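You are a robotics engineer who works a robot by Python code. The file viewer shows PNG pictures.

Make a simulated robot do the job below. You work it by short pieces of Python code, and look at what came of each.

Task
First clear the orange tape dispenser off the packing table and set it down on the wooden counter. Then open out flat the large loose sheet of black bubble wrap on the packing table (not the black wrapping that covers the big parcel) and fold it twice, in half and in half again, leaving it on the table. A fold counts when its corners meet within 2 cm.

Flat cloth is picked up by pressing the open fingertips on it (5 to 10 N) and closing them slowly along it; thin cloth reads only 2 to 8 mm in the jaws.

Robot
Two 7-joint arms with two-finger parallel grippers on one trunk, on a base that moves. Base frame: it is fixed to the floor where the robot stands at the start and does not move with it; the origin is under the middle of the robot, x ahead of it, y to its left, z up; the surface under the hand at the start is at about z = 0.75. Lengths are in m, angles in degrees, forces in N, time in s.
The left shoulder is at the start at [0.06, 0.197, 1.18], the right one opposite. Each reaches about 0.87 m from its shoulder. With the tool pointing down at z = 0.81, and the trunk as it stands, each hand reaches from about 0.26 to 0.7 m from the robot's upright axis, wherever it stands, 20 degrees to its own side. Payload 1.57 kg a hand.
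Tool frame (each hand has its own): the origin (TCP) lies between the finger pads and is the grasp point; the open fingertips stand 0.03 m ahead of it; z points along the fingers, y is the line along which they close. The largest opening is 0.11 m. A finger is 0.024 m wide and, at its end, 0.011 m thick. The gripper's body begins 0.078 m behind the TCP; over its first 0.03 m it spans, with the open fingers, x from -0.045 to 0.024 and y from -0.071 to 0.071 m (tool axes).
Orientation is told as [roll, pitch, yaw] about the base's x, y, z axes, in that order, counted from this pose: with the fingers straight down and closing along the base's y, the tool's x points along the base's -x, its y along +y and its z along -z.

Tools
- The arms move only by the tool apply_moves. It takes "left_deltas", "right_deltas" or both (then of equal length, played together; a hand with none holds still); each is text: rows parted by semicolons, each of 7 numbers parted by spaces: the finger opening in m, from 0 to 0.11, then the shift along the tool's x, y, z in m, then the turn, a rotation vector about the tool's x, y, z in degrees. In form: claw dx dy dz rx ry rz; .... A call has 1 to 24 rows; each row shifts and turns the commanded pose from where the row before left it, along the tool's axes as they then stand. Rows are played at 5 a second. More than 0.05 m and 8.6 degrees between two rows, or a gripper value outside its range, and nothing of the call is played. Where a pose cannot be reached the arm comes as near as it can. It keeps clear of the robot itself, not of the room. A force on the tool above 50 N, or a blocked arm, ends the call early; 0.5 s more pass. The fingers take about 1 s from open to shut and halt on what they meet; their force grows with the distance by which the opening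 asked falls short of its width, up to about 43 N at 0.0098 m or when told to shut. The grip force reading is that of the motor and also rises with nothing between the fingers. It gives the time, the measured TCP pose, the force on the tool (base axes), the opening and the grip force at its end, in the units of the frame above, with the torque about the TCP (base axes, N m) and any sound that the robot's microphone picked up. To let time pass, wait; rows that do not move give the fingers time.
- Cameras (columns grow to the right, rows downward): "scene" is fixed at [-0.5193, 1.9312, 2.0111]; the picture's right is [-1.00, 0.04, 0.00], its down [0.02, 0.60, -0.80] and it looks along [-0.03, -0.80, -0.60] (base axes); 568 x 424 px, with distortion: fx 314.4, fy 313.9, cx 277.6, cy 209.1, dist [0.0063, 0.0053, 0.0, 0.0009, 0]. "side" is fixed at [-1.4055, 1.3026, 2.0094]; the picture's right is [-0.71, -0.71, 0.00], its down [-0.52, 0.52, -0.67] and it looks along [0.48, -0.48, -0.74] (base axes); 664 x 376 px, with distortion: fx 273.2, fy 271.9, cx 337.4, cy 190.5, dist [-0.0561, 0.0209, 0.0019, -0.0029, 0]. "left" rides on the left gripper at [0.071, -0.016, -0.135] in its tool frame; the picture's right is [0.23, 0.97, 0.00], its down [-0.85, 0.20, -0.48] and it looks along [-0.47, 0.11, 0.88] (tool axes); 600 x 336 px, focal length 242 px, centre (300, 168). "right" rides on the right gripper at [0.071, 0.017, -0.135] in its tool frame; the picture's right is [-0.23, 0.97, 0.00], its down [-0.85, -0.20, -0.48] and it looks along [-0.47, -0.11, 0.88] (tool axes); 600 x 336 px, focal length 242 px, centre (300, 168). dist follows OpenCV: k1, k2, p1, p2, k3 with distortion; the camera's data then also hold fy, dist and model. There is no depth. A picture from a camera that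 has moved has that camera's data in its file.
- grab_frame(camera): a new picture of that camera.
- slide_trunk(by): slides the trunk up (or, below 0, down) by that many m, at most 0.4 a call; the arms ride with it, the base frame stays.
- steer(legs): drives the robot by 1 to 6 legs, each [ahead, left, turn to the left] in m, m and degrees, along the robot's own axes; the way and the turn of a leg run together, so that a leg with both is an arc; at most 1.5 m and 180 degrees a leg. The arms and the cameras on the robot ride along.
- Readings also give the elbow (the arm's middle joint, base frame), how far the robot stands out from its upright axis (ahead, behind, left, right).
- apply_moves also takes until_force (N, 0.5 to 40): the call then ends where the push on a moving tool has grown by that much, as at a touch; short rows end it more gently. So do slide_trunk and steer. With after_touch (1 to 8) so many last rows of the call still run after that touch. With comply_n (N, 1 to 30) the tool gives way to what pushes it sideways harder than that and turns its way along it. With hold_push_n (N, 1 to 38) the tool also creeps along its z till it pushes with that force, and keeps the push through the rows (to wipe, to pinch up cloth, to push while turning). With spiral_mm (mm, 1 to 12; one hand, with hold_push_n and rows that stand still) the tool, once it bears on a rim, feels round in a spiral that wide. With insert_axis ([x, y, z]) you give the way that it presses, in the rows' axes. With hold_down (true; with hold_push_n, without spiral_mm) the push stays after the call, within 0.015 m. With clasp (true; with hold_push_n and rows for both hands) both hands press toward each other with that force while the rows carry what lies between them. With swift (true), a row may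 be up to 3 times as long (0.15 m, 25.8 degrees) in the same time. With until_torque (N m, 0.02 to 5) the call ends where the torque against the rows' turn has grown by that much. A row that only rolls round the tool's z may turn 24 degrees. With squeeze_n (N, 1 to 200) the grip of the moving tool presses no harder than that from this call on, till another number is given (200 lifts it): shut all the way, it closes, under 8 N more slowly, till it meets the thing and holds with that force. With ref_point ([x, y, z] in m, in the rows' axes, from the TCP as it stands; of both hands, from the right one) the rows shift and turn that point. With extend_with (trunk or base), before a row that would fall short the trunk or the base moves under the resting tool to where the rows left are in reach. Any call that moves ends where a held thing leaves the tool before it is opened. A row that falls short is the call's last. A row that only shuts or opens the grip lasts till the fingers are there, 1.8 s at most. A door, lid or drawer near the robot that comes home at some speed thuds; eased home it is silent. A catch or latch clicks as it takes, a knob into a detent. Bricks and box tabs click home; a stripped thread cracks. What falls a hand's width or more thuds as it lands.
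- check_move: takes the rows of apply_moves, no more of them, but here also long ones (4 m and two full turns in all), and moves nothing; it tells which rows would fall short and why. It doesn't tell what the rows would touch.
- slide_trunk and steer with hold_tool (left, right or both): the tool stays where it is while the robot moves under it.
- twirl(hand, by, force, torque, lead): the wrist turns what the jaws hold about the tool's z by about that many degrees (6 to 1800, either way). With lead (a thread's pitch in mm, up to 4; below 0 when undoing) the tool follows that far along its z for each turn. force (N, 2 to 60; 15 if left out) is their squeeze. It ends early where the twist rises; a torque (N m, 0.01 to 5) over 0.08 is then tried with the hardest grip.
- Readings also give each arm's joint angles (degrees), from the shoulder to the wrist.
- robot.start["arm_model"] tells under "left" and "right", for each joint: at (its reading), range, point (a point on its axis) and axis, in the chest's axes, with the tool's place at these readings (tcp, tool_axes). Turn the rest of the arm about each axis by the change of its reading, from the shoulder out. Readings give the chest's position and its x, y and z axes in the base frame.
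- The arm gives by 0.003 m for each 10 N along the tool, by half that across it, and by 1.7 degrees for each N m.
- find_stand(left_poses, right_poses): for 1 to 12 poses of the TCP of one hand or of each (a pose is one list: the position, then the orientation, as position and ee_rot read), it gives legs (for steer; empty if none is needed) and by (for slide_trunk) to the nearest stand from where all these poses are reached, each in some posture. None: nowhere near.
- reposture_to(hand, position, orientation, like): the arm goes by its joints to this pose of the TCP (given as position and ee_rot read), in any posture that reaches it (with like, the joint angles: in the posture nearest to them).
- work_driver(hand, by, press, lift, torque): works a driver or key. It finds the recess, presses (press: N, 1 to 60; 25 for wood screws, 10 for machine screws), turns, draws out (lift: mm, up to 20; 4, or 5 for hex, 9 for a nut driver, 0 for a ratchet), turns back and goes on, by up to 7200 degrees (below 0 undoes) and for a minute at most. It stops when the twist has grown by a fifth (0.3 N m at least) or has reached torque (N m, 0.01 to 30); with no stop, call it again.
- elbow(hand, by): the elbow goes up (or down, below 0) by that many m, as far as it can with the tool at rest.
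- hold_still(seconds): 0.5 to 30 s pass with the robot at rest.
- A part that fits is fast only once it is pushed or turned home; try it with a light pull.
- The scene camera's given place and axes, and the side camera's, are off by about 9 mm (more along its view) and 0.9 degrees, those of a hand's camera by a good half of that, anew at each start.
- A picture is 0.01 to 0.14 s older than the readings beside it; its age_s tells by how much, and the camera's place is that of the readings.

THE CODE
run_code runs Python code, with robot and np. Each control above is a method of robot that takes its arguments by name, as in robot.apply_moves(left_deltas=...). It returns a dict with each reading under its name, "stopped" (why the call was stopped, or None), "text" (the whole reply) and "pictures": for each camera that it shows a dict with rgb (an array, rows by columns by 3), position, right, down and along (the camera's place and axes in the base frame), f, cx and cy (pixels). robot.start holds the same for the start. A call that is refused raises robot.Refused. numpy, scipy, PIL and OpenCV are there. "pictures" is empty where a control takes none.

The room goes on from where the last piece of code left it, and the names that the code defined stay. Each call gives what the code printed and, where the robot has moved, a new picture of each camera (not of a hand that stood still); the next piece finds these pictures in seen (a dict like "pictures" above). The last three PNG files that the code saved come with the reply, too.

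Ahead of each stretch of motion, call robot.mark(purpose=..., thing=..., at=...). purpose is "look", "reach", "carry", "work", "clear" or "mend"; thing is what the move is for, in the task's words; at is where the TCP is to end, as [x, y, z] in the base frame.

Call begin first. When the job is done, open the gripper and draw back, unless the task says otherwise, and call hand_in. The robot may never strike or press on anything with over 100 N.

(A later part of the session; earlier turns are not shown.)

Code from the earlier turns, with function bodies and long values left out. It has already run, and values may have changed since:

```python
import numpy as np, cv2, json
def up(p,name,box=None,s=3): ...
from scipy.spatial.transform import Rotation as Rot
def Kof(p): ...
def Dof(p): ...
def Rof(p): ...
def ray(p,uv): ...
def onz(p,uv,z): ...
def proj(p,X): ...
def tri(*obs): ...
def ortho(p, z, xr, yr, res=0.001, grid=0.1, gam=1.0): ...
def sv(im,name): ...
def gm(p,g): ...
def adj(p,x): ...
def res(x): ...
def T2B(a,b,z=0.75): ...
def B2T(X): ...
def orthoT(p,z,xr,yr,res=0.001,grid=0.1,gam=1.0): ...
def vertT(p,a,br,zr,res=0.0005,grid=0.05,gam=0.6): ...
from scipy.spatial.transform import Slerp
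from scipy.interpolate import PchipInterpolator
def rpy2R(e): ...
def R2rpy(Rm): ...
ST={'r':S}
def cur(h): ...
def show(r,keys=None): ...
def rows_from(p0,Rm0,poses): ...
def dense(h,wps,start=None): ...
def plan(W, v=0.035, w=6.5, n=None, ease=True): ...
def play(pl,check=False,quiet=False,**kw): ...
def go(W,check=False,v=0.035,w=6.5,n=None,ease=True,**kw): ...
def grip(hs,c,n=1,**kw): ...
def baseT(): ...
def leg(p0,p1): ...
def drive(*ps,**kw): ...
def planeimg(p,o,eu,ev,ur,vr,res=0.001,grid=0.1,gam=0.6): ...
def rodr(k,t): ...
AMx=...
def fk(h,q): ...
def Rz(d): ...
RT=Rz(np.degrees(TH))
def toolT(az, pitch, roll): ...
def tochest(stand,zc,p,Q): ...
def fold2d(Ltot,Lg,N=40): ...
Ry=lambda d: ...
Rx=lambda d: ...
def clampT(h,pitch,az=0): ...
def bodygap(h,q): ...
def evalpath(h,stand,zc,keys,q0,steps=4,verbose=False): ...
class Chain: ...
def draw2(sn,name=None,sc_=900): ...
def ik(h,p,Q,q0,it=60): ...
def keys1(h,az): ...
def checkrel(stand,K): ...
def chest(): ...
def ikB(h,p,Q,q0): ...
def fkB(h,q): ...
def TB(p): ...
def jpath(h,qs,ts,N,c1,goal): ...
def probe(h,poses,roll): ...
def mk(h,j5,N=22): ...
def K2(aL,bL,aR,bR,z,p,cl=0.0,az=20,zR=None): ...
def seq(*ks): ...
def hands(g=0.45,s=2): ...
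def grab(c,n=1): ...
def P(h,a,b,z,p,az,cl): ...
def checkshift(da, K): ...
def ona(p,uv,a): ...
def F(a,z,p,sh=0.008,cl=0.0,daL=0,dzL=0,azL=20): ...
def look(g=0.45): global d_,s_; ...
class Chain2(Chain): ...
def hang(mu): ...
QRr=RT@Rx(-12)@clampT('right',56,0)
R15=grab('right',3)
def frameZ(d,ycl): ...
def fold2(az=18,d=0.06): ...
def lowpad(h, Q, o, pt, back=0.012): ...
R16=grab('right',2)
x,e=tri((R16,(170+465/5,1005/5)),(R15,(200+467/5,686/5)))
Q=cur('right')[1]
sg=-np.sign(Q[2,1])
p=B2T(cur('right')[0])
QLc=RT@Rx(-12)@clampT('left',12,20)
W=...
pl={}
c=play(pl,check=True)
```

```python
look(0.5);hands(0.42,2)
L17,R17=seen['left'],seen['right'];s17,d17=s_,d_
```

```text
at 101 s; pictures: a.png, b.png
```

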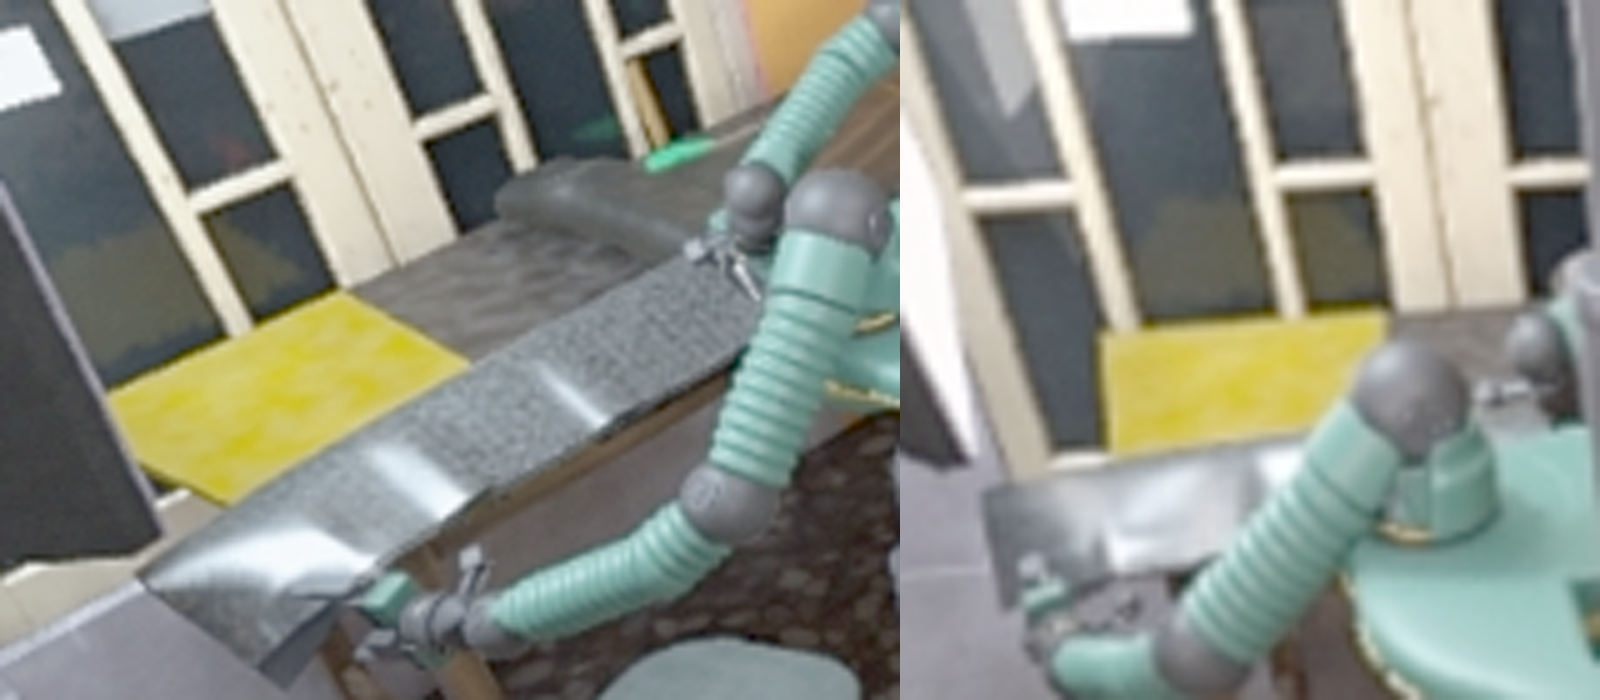

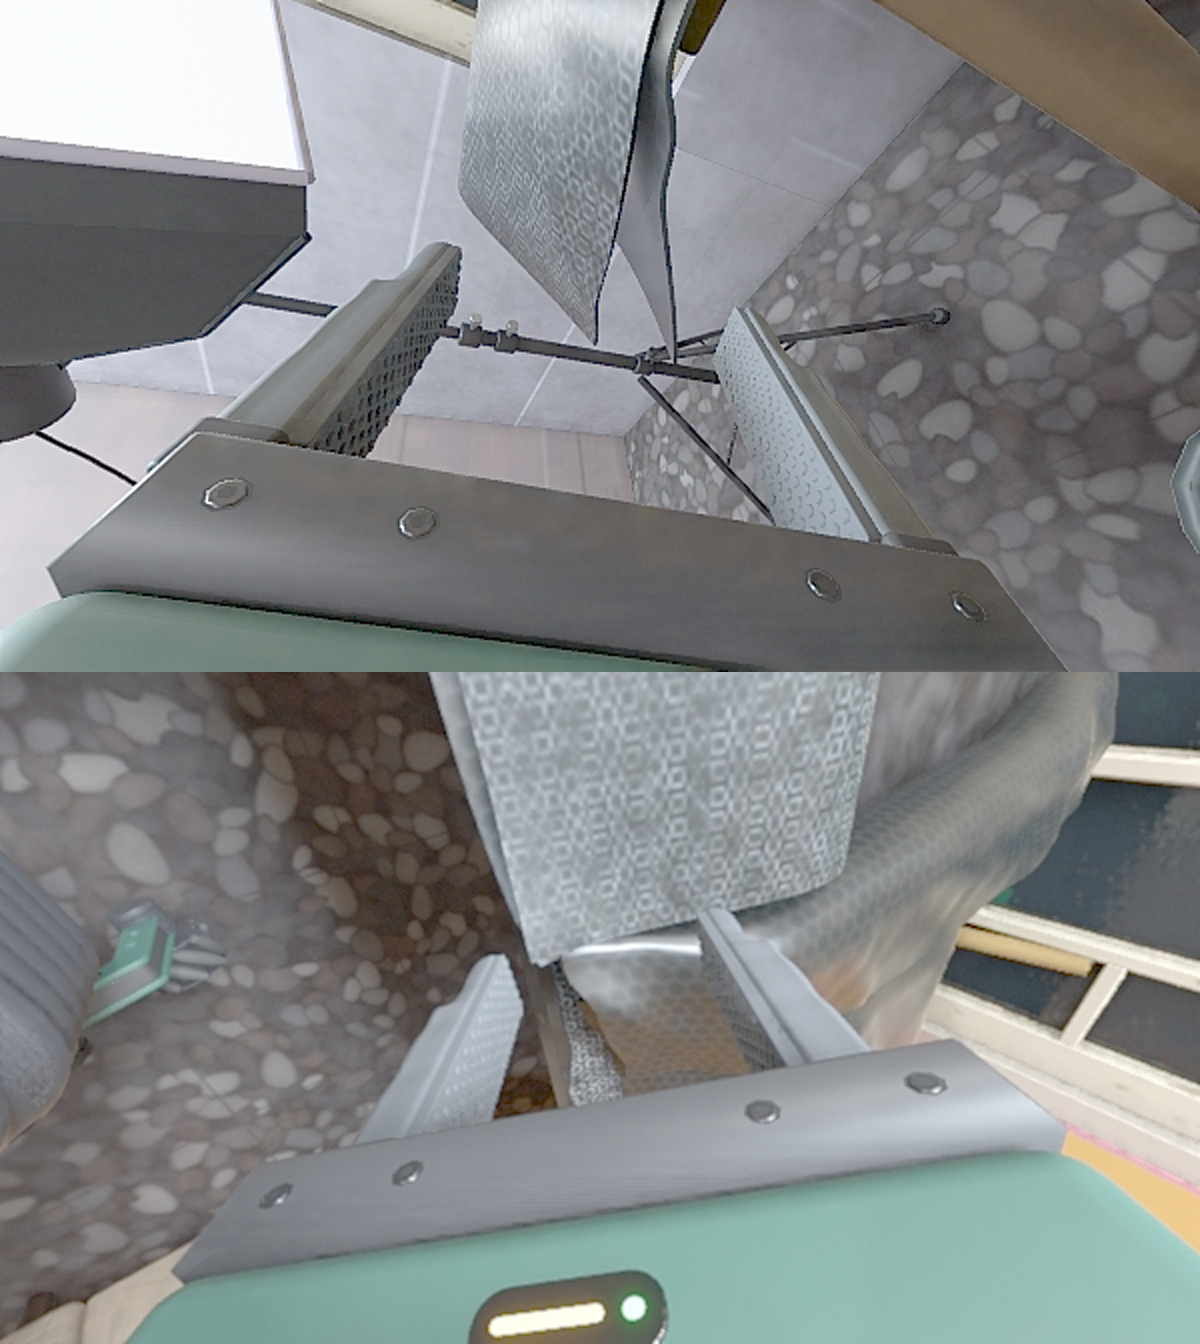

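```python
s17=grab('scene',3);up(gm(s17,0.5),'a.png',(25,205,105,265),14)
for nm,u,v in(('top',(298,172),(10+258/5,120+668/5)),('low',(337,181),(10+276/5,120+690/5))):
    x,e=tri((L17,u),(s17,v));print(nm,np.round(B2T(x),3),np.round(e,4))
sv(np.vstack([vertT(p,0.165,(0.7,0.98),(0.64,0.80),0.0003,0.02,0.45) for p in (L17,s17)]),'b.png')
for stand in((-0.245,0.146,5.7),):
    ks=[(B2T(p),RT.T@Q) for p,Q,c in fold2()]
    pre_=(np.array([0.105,0.855,0.735]),Rx(-25)@clampT('left',10,18))
    w,g,qs=evalpath('left',stand,1.18,[pre_]+ks,[52,85,0,75,-30,-40,95],4,True)
```

```text
top [0.174 0.921 0.71 ] [0.0026 0.0026]
low [0.169 0.916 0.668] [0.0079 0.0079]
left [0.1  0.86 0.74] [ 74 106   0  46 -77 -65 140] err 0.000 gap 0.187
left [0.17 0.88 0.76] [ 67 119   1  23 -64 -64 122] err 0.000 gap 0.153
left [0.17 0.82 0.92] [ 65  83   1  82 -53 -86  68] err 0.000 gap 0.190
left [0.17 0.7  1.02] [  60   67    1  113  -53 -104   24] err 0.000 gap 0.166
left [0.17 0.55 1.05] [  54   66    5  131  -61 -113  -28] err 0.000 gap 0.078
left [0.17 0.41 1.01] [  46   78   11  137  -67 -113  -82] err 0.000 gap 0.014
left [0.17 0.3  0.93] [  28   85   13  138  -50 -111 -109] err 0.000 gap 0.001
left [0.17 0.25 0.84] [  11   81   15  137  -23  -92 -112] err 0.000 gap 0.010
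left [0.17 0.23 0.79] [   6   77   16  133  -13  -74 -104] err 0.000 gap 0.041
at 101 s; pictures: a.png, b.png
```

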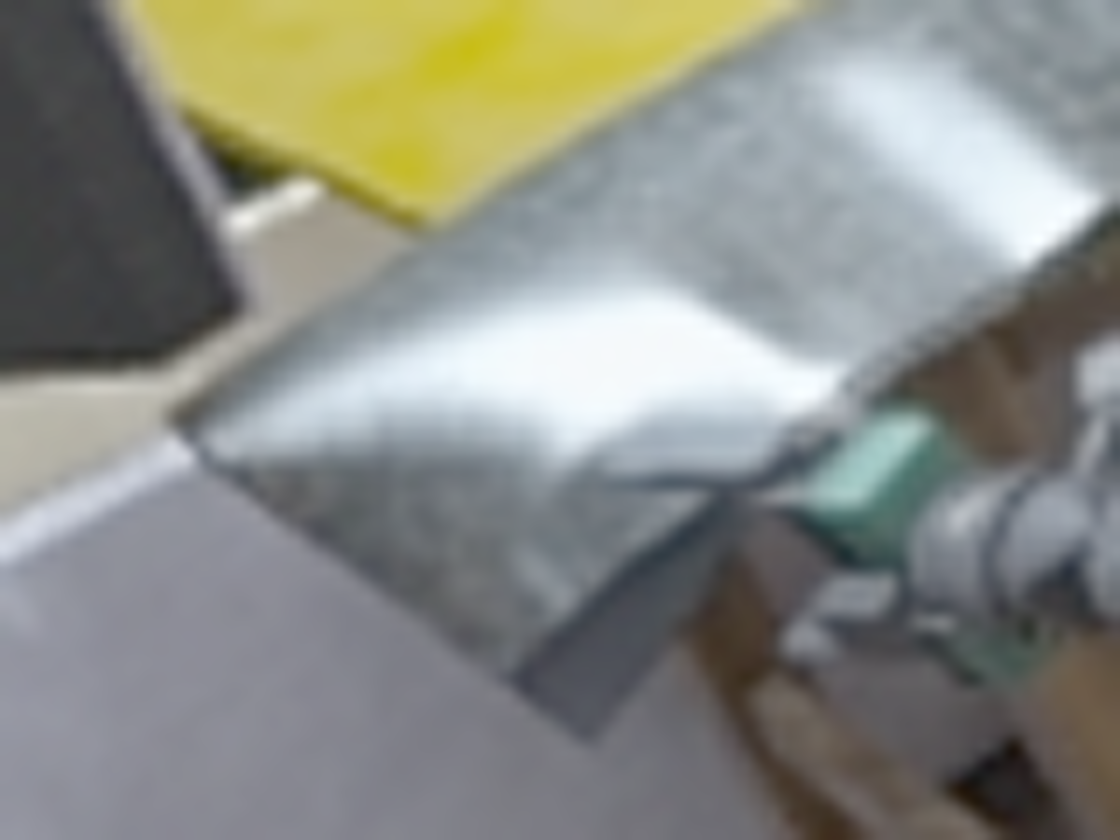

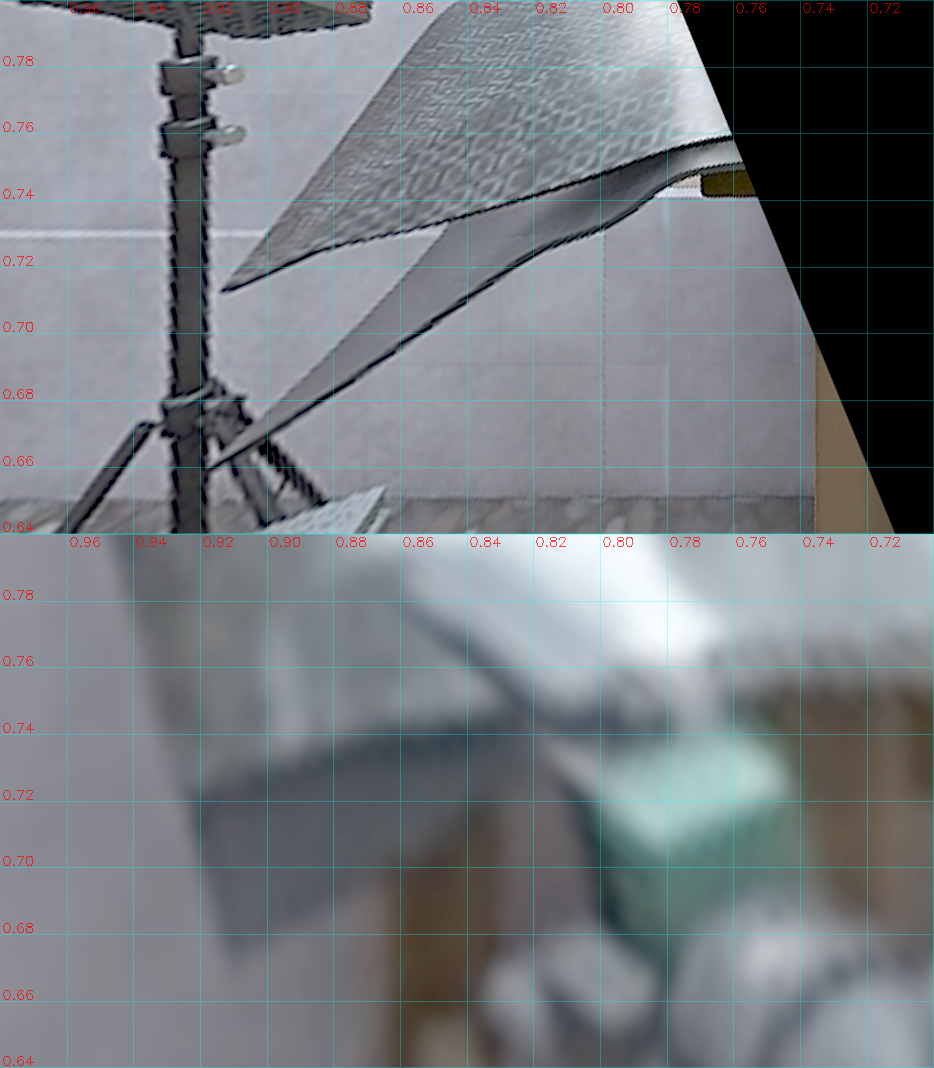

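```python
def fold2(az=18,bh=0.55,R_=0.275):
    out=[]
    for th,f,pit,sh in((0,1,0,0),(30,0.98,0,0),(55,0.96,0,0.04),(90,0.93,0,0.04),(120,0.92,0,0.04),(145,0.95,8,0.04),(165,0.98,25,0.04),(173,1,45,0.04)):
        t=np.radians(th); out.append((T2B(0.162,bh+sh+f*R_*np.cos(t),0.76+f*R_*np.sin(t)),RT@Ry(pit)@Rx(min(180,th*1.08))@clampT('left',3,az),0.0))
    return out
def swivelbest(h,stand,zc,p,Q,seeds):
    best=None
    for q0 in seeds:
        q,e=ik(h,*tochest(stand,zc,p,Q),q0,80)
        if e<1e-3:
            rg=AMx[h][5];m=min((q-rg[:,0]).min(),(rg[:,1]-q).min())
            if best is None or m>best[0]: best=(m,q,bodygap(h,q))
    return best
for stand,zc in(((-0.335,0.146,5.7),1.08),((-0.30,0.146,5.7),1.10),((-0.28,0.146,5.7),1.18),((-0.28,0.146,5.7),1.08)):
    ks=[(B2T(p),RT.T@Q) for p,Q,c in fold2()]
    pre_=(np.array([0.10,0.805,0.745]),Rx(-18)@clampT('left',10,18))
    print(stand,zc)
    w,g,qs=evalpath('left',stand,zc,[pre_]+ks,[72,85,20,75,-40,-45,75],4,True)
    for dvec in((0.62,0.55,-0.55),(0.55,0.5,-0.67)):
        Qp=frameZ(dvec,(1,0,0.8)); b=swivelbest('right',stand,zc,np.array([0.34,0.58,0.76])-0.03*Qp[:,2],Qp,[[-40,80,j,40,20,0,40] for j in(0,40,70)]); print('  presser',dvec,b and (np.round(b[1]),round(b[2],3)))
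```

```text
(-0.335, 0.146, 5.7) 1.08
left [0.1  0.8  0.74] [ 77  84  21  82 -71 -51 110] err 0.000 gap 0.199
left [0.16 0.83 0.76] [ 69  93  21  67 -63 -59  96] err 0.000 gap 0.186
left [0.16 0.78 0.89] [ 69  74  21  92 -55 -71  58] err 0.000 gap 0.200
left [0.16 0.74 0.98] [ 68  64  21 102 -55 -79  33] err 0.000 gap 0.202
left [0.16 0.59 1.02] [ 61  55  21 123 -55 -92 -14] err 0.000 gap 0.151
left [0.16 0.46 0.98] [ 50  60  20 131 -57 -96 -59] err 0.000 gap 0.108
left [0.16 0.38 0.91] [ 39  63  20 135 -49 -89 -90] err 0.000 gap 0.091
left [0.16 0.33 0.83] [  29   59   19  135  -34  -70 -104] err 0.000 gap 0.106
left [0.16 0.32 0.79] [ 23  52  20 131 -27 -43 -93] err 0.000 gap 0.142
  presser (0.62, 0.55, -0.55) None
  presser (0.55, 0.5, -0.67) None
(-0.3, 0.146, 5.7) 1.1
left [0.1  0.8  0.74] [ 82  87  20  82 -76 -53 110] err 0.000 gap 0.200
left [0.16 0.83 0.76] [ 73  95  21  68 -68 -61  96] err 0.000 gap 0.187
left [0.16 0.78 0.89] [ 74  76  21  93 -60 -74  57] err 0.000 gap 0.199
left [0.16 0.74 0.98] [ 73  66  21 104 -60 -82  31] err 0.000 gap 0.197
left [0.16 0.59 1.02] [ 66  59  21 125 -62 -94 -18] err 0.000 gap 0.136
left [0.16 0.46 0.98] [ 56  65  20 133 -64 -96 -64] err 0.000 gap 0.081
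left [0.16 0.38 0.91] [ 46  69  20 137 -56 -90 -97] err 0.000 gap 0.056
left [0.16 0.33 0.83] [  34   66   19  138  -37  -74 -111] err 0.000 gap 0.071
left [0.16 0.32 0.79] [  26   56   20  136  -26  -50 -100] err 0.000 gap 0.113
  presser (0.62, 0.55, -0.55) None
  presser (0.55, 0.5, -0.67) None
(-0.28, 0.146, 5.7) 1.18
left [0.1  0.8  0.74] [ 82 102  19  66 -84 -55 114] err 0.000 gap 0.188
left [0.16 0.83 0.76] [ 72 112  20  45 -75 -62 103] err 0.000 gap 0.161
left [0.16 0.78 0.89] [ 76  90  21  82 -67 -75  56] err 0.000 gap 0.186
left [0.16 0.74 0.98] [ 76  80  21  96 -67 -83  28] err 0.000 gap 0.191
left [0.16 0.59 1.02] [ 71  75  21 118 -72 -93 -25] err 0.000 gap 0.132
left [0.16 0.46 0.98] [ 63  82  20 124 -76 -93 -71] err 0.000 gap 0.074
left [0.16 0.38 0.91] [  54   87   19  127  -67  -85 -104] err 0.000 gap 0.046
left [0.16 0.33 0.83] [  41   85   19  129  -45  -73 -121] err 0.000 gap 0.061
left [0.16 0.32 0.79] [  32   75   21  129  -28  -54 -112] err 0.000 gap 0.092
  presser (0.62, 0.55, -0.55) None
  presser (0.55, 0.5, -0.67) None
(-0.28, 0.146, 5.7) 1.08
left [0.1  0.8  0.74] [ 85  83  20  87 -78 -53 110] err 0.000 gap 0.207
left [0.16 0.83 0.76] [ 76  91  21  75 -68 -62  94] err 0.000 gap 0.193
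left [0.16 0.78 0.89] [ 77  72  21  98 -61 -74  57] err 0.000 gap 0.201
left [0.16 0.74 0.98] [ 76  62  21 109 -61 -82  32] err 0.000 gap 0.197
left [0.16 0.59 1.02] [ 70  54  21 130 -63 -94 -17] err 0.000 gap 0.127
left [0.16 0.46 0.98] [ 60  61  20 138 -66 -97 -65] err 0.000 gap 0.065
left [0.16 0.38 0.91] [ 49  66  20 143 -58 -90 -99] err 0.000 gap 0.036
left [0.16 0.33 0.83] [  36   62   20  144  -38  -75 -112] err 0.000 gap 0.051
left [0.16 0.32 0.79] [  28   52   21  141  -26  -51 -100] err 0.000 gap 0.093
  presser (0.62, 0.55, -0.55) None
  presser (0.55, 0.5, -0.67) None
at 101 s; pictures: none, as the robot has not moved
```

```python
def checkstand(stand,K):
    bt=baseT(); Rr=RT@Rz(bt[2]-stand[2])@RT.T; o=T2B(bt[0],bt[1],0); o2=T2B(stand[0],stand[1],0)
    rows={h:rows_from(*cur(h),[(o+Rr@(p-o2),Rr@Q,c) for p,Q,c in k]) for h,k in K.items()}
    print(robot.check_move(**{h+'_deltas':'; '.join(x) for h,x in rows.items()})['text'][:170])
def fold2(az=18,bh=0.548,R_=0.275):
    out=[]
    for th,f,pit in((0,1,0),(30,0.98,0),(55,0.96,0),(90,0.93,0),(120,0.92,0),(145,0.95,10),(165,0.98,28),(173,1,45)):
        t=np.radians(th); out.append((T2B(0.162+0.025*th/180,bh+f*R_*np.cos(t),0.76+f*R_*np.sin(t)),RT@Ry(pit)@Rx(min(180,th*1.08))@clampT('left',3,az),0.0))
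    return out
for stand in((-0.28,0.13,12),(-0.275,0.12,16),(-0.26,0.135,10)):
    print(stand)
    for dvec in((0.62,0.55,-0.55),(0.58,0.5,-0.64)):
        Qp=RT@frameZ(dvec,(1,0,0.8))
        k=[(T2B(0.27,0.42,0.9),Slerp([0,1],Rot.from_matrix([QRr,Qp]))(0.7).as_matrix(),0),(T2B(0.34,0.54,0.757)-0.03*Qp[:,2],Qp,0)]
        print('  ',dvec,end=' ');checkstand(stand,{'right':k})
    ks=[(B2T(p),RT.T@Q) for p,Q,c in fold2()]
    w,g,qs=evalpath('left',stand,1.18,[(np.array([0.10,0.805,0.745]),Rx(-18)@clampT('left',10,18))]+ks,[65,95,15,65,-65,-50,105],4,True)
```

```text
(-0.28, 0.13, 12)
   (0.62, 0.55, -0.55) every row is in reach
   (0.58, 0.5, -0.64) right hand would fall short: row 2 (row 2: the arm would meet the robot's body; short by 0.004 m and 0.0 degrees; the last pose is in reach with the trunk moved by -0.05 
left [0.1  0.8  0.74] [ 69 102  15  60 -78 -57 119] err 0.000 gap 0.174
left [0.16 0.82 0.76] [ 59 116  16  34 -69 -62 110] err 0.000 gap 0.144
left [0.17 0.78 0.89] [ 62  90  16  76 -60 -76  61] err 0.000 gap 0.175
left [0.17 0.7  0.98] [ 60  78  16  98 -58 -88  27] err 0.000 gap 0.173
left [0.17 0.55 1.02] [  51   73   15  117  -60 -101  -24] err 0.000 gap 0.129
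left [0.18 0.42 0.98] [  38   79   15  122  -61 -104  -67] err 0.000 gap 0.097
left [0.18 0.33 0.91] [ 26  81  15 125 -49 -96 -94] err 0.000 gap 0.077
left [0.18 0.29 0.83] [  14   77   15  125  -31  -76 -105] err 0.000 gap 0.087
left [0.19 0.28 0.79] [  8  71  15 122 -23 -54 -98] err 0.000 gap 0.124
(-0.275, 0.12, 16)
   (0.62, 0.55, -0.55) every row is in reach
   (0.58, 0.5, -0.64) every row is in reach
left [0.1  0.8  0.74] [ 64 104  15  55 -79 -56 122] err 0.000 gap 0.168
left [0.16 0.82 0.76] [ 52 122  16  20 -72 -59 119] err 0.000 gap 0.127
left [0.17 0.78 0.89] [ 57  91  16  73 -59 -75  63] err 0.000 gap 0.173
left [0.17 0.7  0.98] [ 55  79  16  95 -57 -87  28] err 0.000 gap 0.173
left [0.17 0.55 1.02] [ 46  73  16 115 -59 -99 -22] err 0.000 gap 0.138
left [0.18 0.42 0.98] [  34   79   15  120  -60 -102  -65] err 0.000 gap 0.111
left [0.18 0.33 0.91] [ 22  81  15 123 -49 -94 -93] err 0.000 gap 0.086
left [0.18 0.29 0.83] [  11   77   14  123  -32  -73 -104] err 0.000 gap 0.096
left [0.19 0.28 0.79] [  6  71  15 120 -25 -52 -97] err 0.000 gap 0.131
(-0.26, 0.135, 10)
   (0.62, 0.55, -0.55) every row is in reach
   (0.58, 0.5, -0.64) every row is in reach
left [0.1  0.8  0.74] [ 75 101  14  64 -80 -58 117] err 0.000 gap 0.182
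left [0.16 0.82 0.76] [ 65 112  15  43 -70 -65 106] err 0.000 gap 0.155
left [0.17 0.78 0.89] [ 68  89  16  81 -62 -78  60] err 0.000 gap 0.179
left [0.17 0.7  0.98] [ 66  77  16 102 -61 -90  25] err 0.000 gap 0.171
left [0.17 0.55 1.02] [  57   73   15  121  -65 -101  -27] err 0.000 gap 0.108
left [0.18 0.42 0.98] [  44   81   15  125  -66 -104  -72] err 0.000 gap 0.071
left [0.18 0.33 0.91] [  31   84   15  128  -53  -97 -100] err 0.000 gap 0.055
left [0.18 0.29 0.83] [  18   79   15  129  -32  -79 -110] err 0.000 gap 0.061
left [0.19 0.28 0.79] [  12   72   16  126  -22  -58 -102] err 0.000 gap 0.097
at 101 s; pictures: scene, side
```

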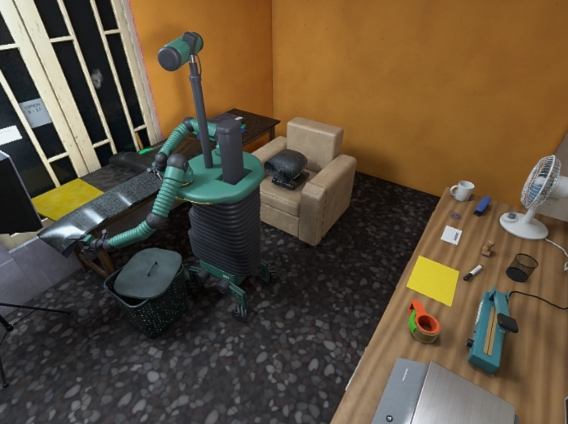

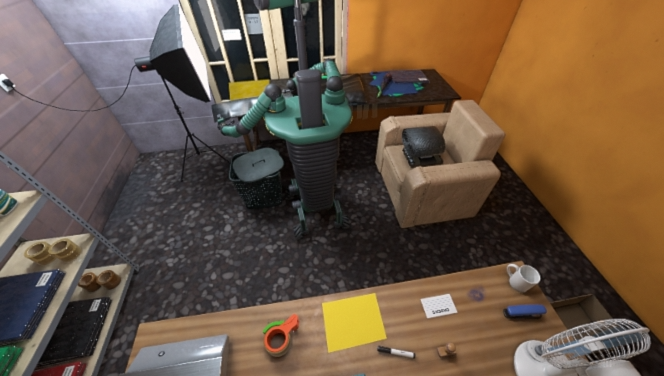

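```python
STAND=(-0.265,0.135,11.0)
def rel_now(stand,p,Q):
    bt=baseT(); Rr=RT@Rz(bt[2]-stand[2])@RT.T; return T2B(bt[0],bt[1],0)+Rr@(p-T2B(stand[0],stand[1],0)),Rr@Q
QC=RT@Rx(-18)@clampT('left',10,18); GC=T2B(0.156,0.823,0.738)
pp,QQ=rel_now(STAND,GC-0.075*QC[:,2],QC);print(B2T(pp),R2rpy(QQ))
q0=np.array(ST['r']['left_joint angles'])
for seed in([75,101,14,64,-80,-58,117],[85,105,35,70,-70,-40,80],[90,110,45,70,-70,-30,70]):
    q1,e=ikB('left',pp,QQ,seed);print(np.round(q1),e)
    print('  ',[np.round(B2T(fkB('left',q0+(q1-q0)*t)[0]),3).tolist() for t in np.linspace(0,1,7)])
```

```text
[0.07655296 0.78095146 0.75694183] [-74.90903459  14.05532522  66.58322175]
[ 75.  97.  14.  71. -79. -59. 113.] 1.1974078329639396e-05
   [[0.102, 0.835, 0.757], [0.101, 0.812, 0.694], [0.085, 0.814, 0.662], [0.073, 0.827, 0.664], [0.074, 0.831, 0.689], [0.08, 0.816, 0.723], [0.077, 0.781, 0.757]]
[  90.  103.   34.   71. -100.  -43.  113.] 3.6880382536301144e-05
   [[0.102, 0.835, 0.757], [0.093, 0.828, 0.71], [0.076, 0.838, 0.689], [0.067, 0.852, 0.694], [0.07, 0.852, 0.715], [0.078, 0.828, 0.74], [0.076, 0.781, 0.757]]
[  96.  108.   42.   71. -113.  -36.  116.] 0.00016325911444425148
   [[0.102, 0.835, 0.757], [0.089, 0.832, 0.715], [0.072, 0.845, 0.697], [0.063, 0.859, 0.703], [0.066, 0.858, 0.723], [0.075, 0.832, 0.745], [0.076, 0.781, 0.757]]
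at 101 s; pictures: none, as the robot has not moved
```

```python
robot.mark(purpose='reach',thing='large loose sheet of black bubble wrap',at=GC.tolist())
q1,e=ikB('left',pp,QQ,[85,105,35,70,-70,-40,80])
try:
    r=robot.reposture_to(hand='left',position=pp.tolist(),orientation=R2rpy(QQ).tolist(),like=q1.tolist());ST['r']=r;show(r)
    if not r['stopped']: r=drive(STAND)
except robot.Refused as ex: print('refused',ex)
```

```text
t 105.0 stopped: None base [-0.1825, 0.3164, -30.7] chest z 1.1781
  left T [0.0765 0.782  0.7573] rpy [-74.9, 13.9, 66.7] F [-1.0, 0.3, -0.2] open 0.0949 gf 0.2 q [87.7, 101.9, 30.5, 71.5, -95.9, -46.0, 111.5]
  right T [0.1661 0.2009 0.8598] rpy [34.2, -11.8, -126.8] F [-0.1, 0.9, 0.4] open 0.0699 gf 0.0 q [13.4, 88.2, 67.7, 109.8, 53.4, -88.7, 16.1]
legs [[0.0673, -0.0214, 5.3]]
t 106.7 stopped: None base [-0.1294, 0.2727, -25.4] chest z 1.1793
  left T [0.0848 0.8056 0.7566] rpy [-75.0, 13.9, 72.1] F [0.2, -0.5, -0.6] open 0.0949 gf 0.0 q [87.7, 101.9, 30.5, 71.6, -95.8, -45.9, 111.3]
  right T [0.2266 0.235  0.862 ] rpy [33.9, -12.2, -121.4] F [0.6, 1.0, -0.7] open 0.0699 gf 0.0 q [13.2, 88.1, 67.7, 109.6, 53.7, -88.8, 15.8]
baseT [-0.266  0.143 11.   ]
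at 107 s; pictures: scene, right, left, side
```

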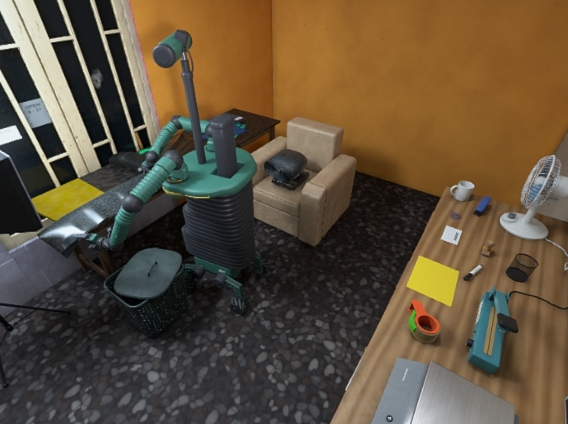

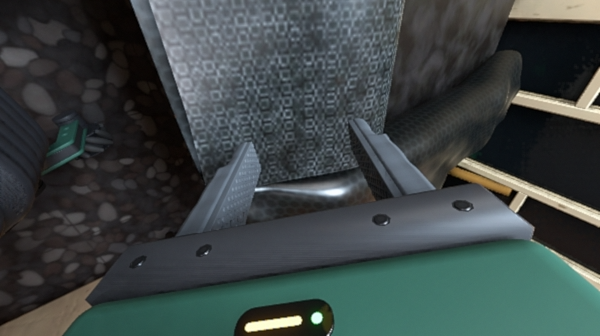

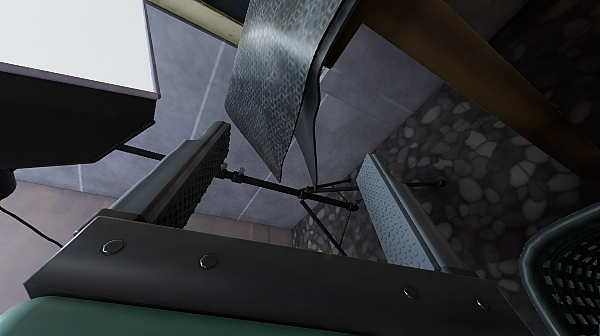

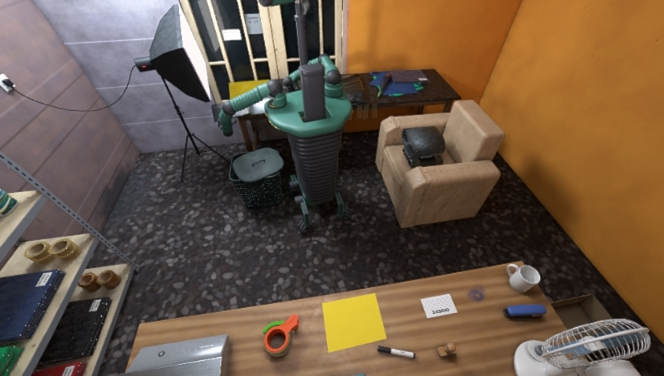

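```python
L18=grab('left',3);R18=seen['right']
up(gm(L18,0.4),'a.png',(210,0,390,220),5)
for nm,u,v in(('top',(298,172),(280,182)),('low',(337,181),(316,191))):
    x,e=tri((L17,u),(L18,v));print(nm,np.round(B2T(x),3),np.round(e,4))
sv(np.vstack([vertT(p,0.162,(0.7,0.98),(0.64,0.80),0.0003,0.02,0.45) for p in (L17,L18)]),'b.png')
checkshift(0,{'left':[(GC,QC,0.05)]+fold2()})
```

```text
top [0.135 0.879 0.731] [0.0003 0.0003]
low [0.142 0.887 0.683] [0.002 0.002]
every row is in reach
at 107 s; pictures: scene, side, a.png, b.png
```

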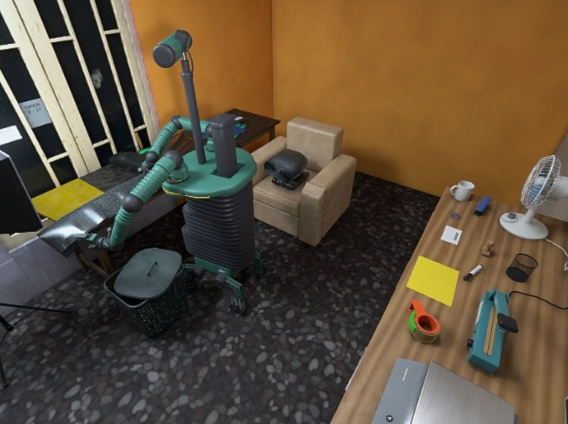

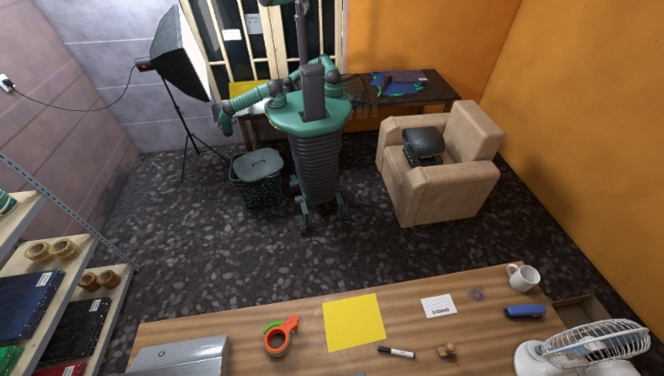

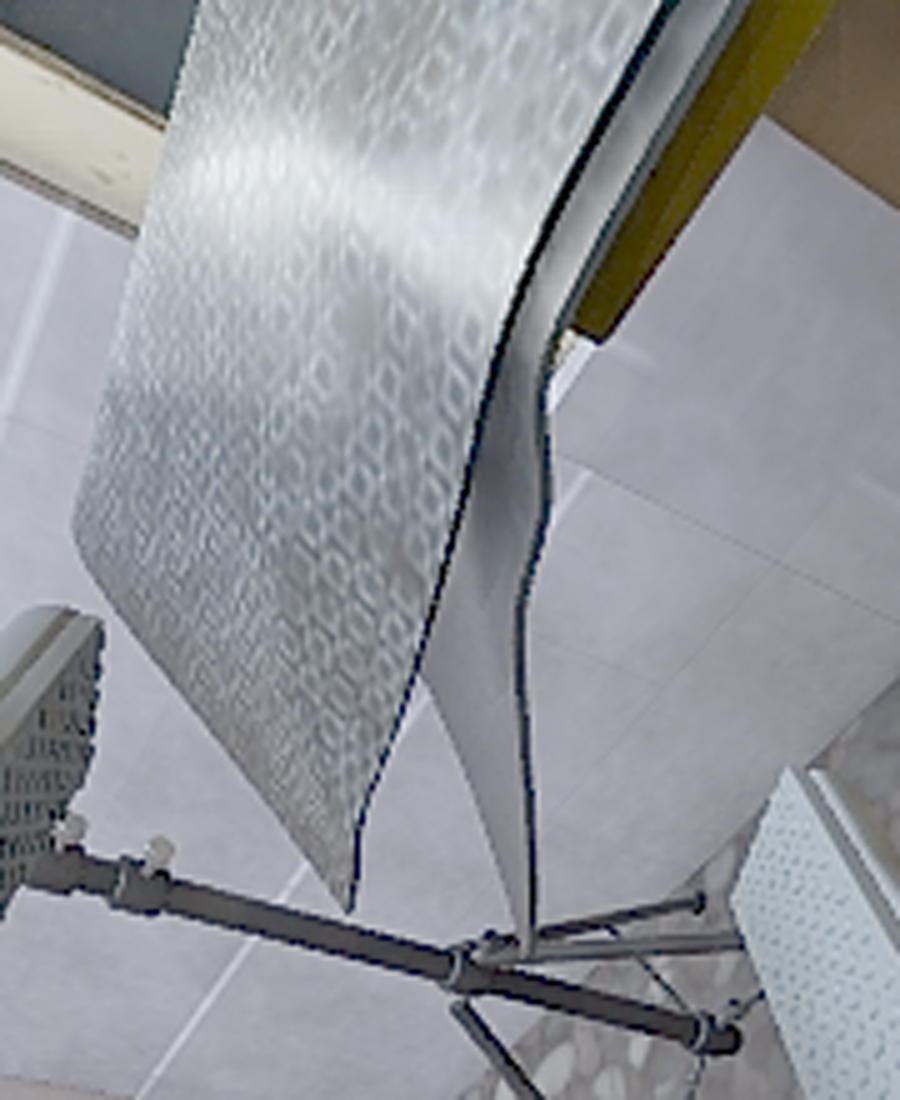

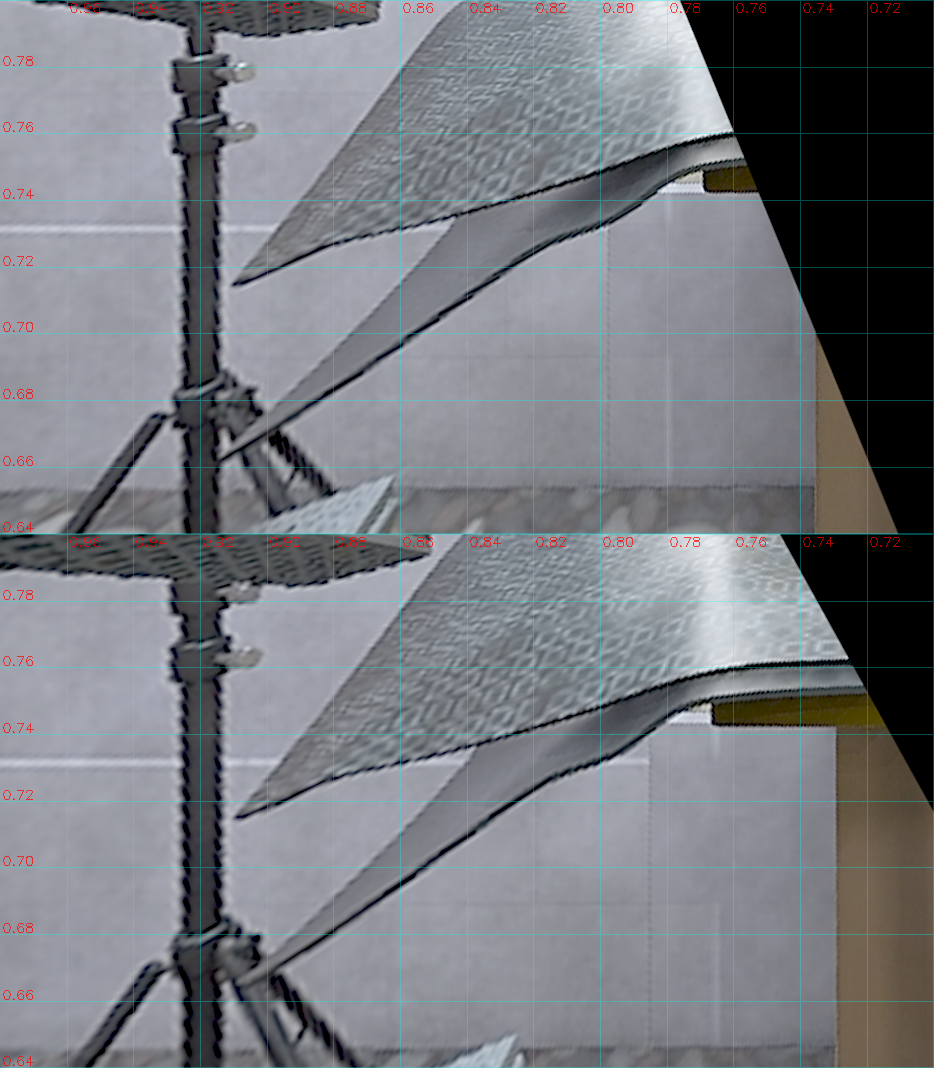

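```python
GC=T2B(0.163,0.823,0.738); GC2=T2B(0.163,0.826,0.757); QC2=RT@Rx(-3)@clampT('left',6,18)
Qp=RT@frameZ((0.60,0.52,-0.60),(1,0,0.8)); tipP=lambda z,b=0.542,a=0.345:T2B(a,b,z)-0.03*Qp[:,2]
W={'left':[(GC-0.04*QC[:,2],QC,0.06),(GC,QC,0.052)],'right':[(T2B(0.275,0.39,0.88),Slerp([0,1],Rot.from_matrix([cur('right')[1],Qp]))(0.55).as_matrix(),0.02),(tipP(0.83),Qp,0.0)]}
c=go({'left':W['left']+[(GC2,QC2,0)],'right':W['right']+[(tipP(0.76),Qp,0)]},check=True)
if 'every' in c['text']:
    robot.mark(purpose='reach',thing='large loose sheet of black bubble wrap',at=GC.tolist())
    r=go(W,v=0.03)
    if not r['stopped']:
        r=go({'left':[(GC2,QC2,0.012)]},n=5,ease=False)
        r=grip(['left'],0.0)
```

```text
14 every row is in reach
t 110.8 stopped: None base [-0.1294, 0.2728, -25.4] chest z 1.1808
  left T [0.1647 0.8202 0.7385] rpy [-74.8, 14.2, 71.9] F [1.0, -0.1, 0.0] open 0.0525 gf 0.0 q [73.2, 108.9, 32.4, 52.1, -94.3, -44.4, 120.9]
  right T [0.3286 0.5279 0.8475] rpy [48.7, 24.1, -105.4] F [0.4, 0.8, -0.3] open 0.0 gf 9.5 q [-14.3, 103.4, 75.7, 51.2, 34.0, -37.4, 13.7]
   left joints allow a turn about the tool's z of: [300.0, -50.0] | right joints allow a turn about the tool's z of: [80.0, -130.0]
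t 112.4 stopped: None base [-0.1294, 0.2728, -25.4] chest z 1.1809
  left T [0.162  0.827  0.7573] rpy [-83.3, 1.0, 71.6] F [-0.3, 0.0, 0.1] open 0.0126 gf 0.1 q [75.9, 112.9, 37.6, 50.8, -94.1, -49.3, 102.2]
  right T [0.3286 0.5279 0.8475] rpy [48.7, 24.1, -105.4] F [0.6, 0.6, 0.2] open 0.0 gf 9.7 q [-14.3, 103.5, 75.7, 51.1, 34.0, -37.3, 13.7]
   left joints allow a turn about the tool's z of: [280.0, -70.0]
t 113.6 stopped: None base [-0.1294, 0.2728, -25.4] chest z 1.1809
  left T [0.1623 0.8271 0.7573] rpy [-83.6, 0.9, 71.5] F [-0.8, 0.7, 0.6] open 0.0056 gf 28.3 q [75.7, 113.1, 37.5, 50.4, -94.1, -49.7, 102.5]
  right T [0.3286 0.5279 0.8475] rpy [48.7, 24.1, -105.4] F [-0.6, -0.7, 0.4] open 0.0 gf 9.9 q [-14.3, 103.5, 75.7, 51.1, 34.0, -37.3, 13.7]
   left_mean force: [-0.1, 0.46, 0.02] | right_mean force: [0.14, 0.05, 0.1] | left joints allow a turn about the tool's z of: [280.0, -70.0]
at 114 s; pictures: scene, right, left, side
```

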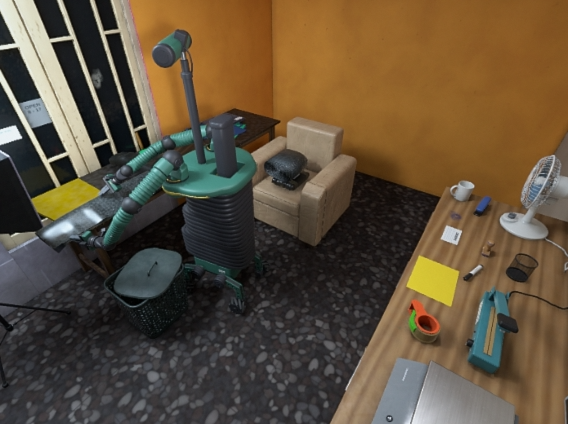

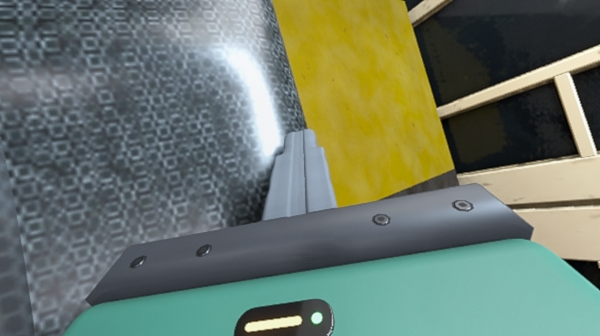

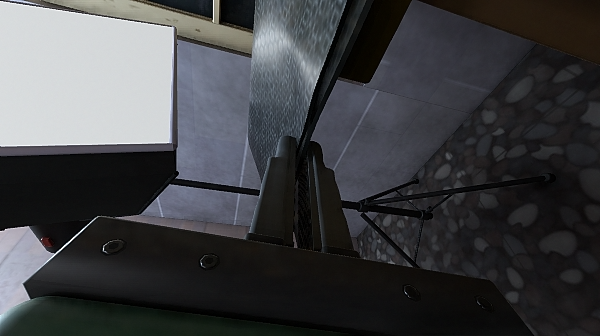

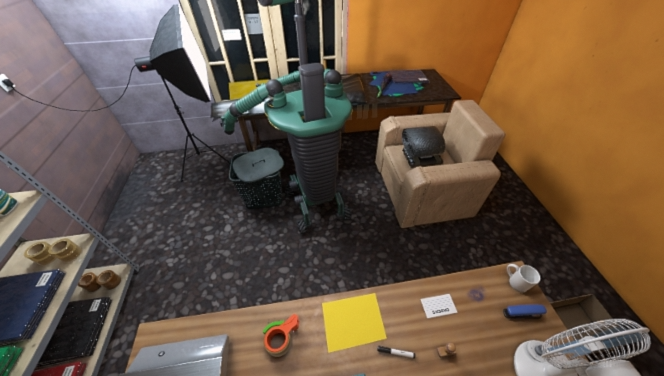

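```python
look(0.5);hands(0.42,2)
L19,R19=seen['left'],seen['right'];s19,d19=s_,d_
up(gm(grab('scene',3),0.5),'c.png',(25,205,105,265),14)
```

```text
at 114 s; pictures: a.png, b.png, c.png
```

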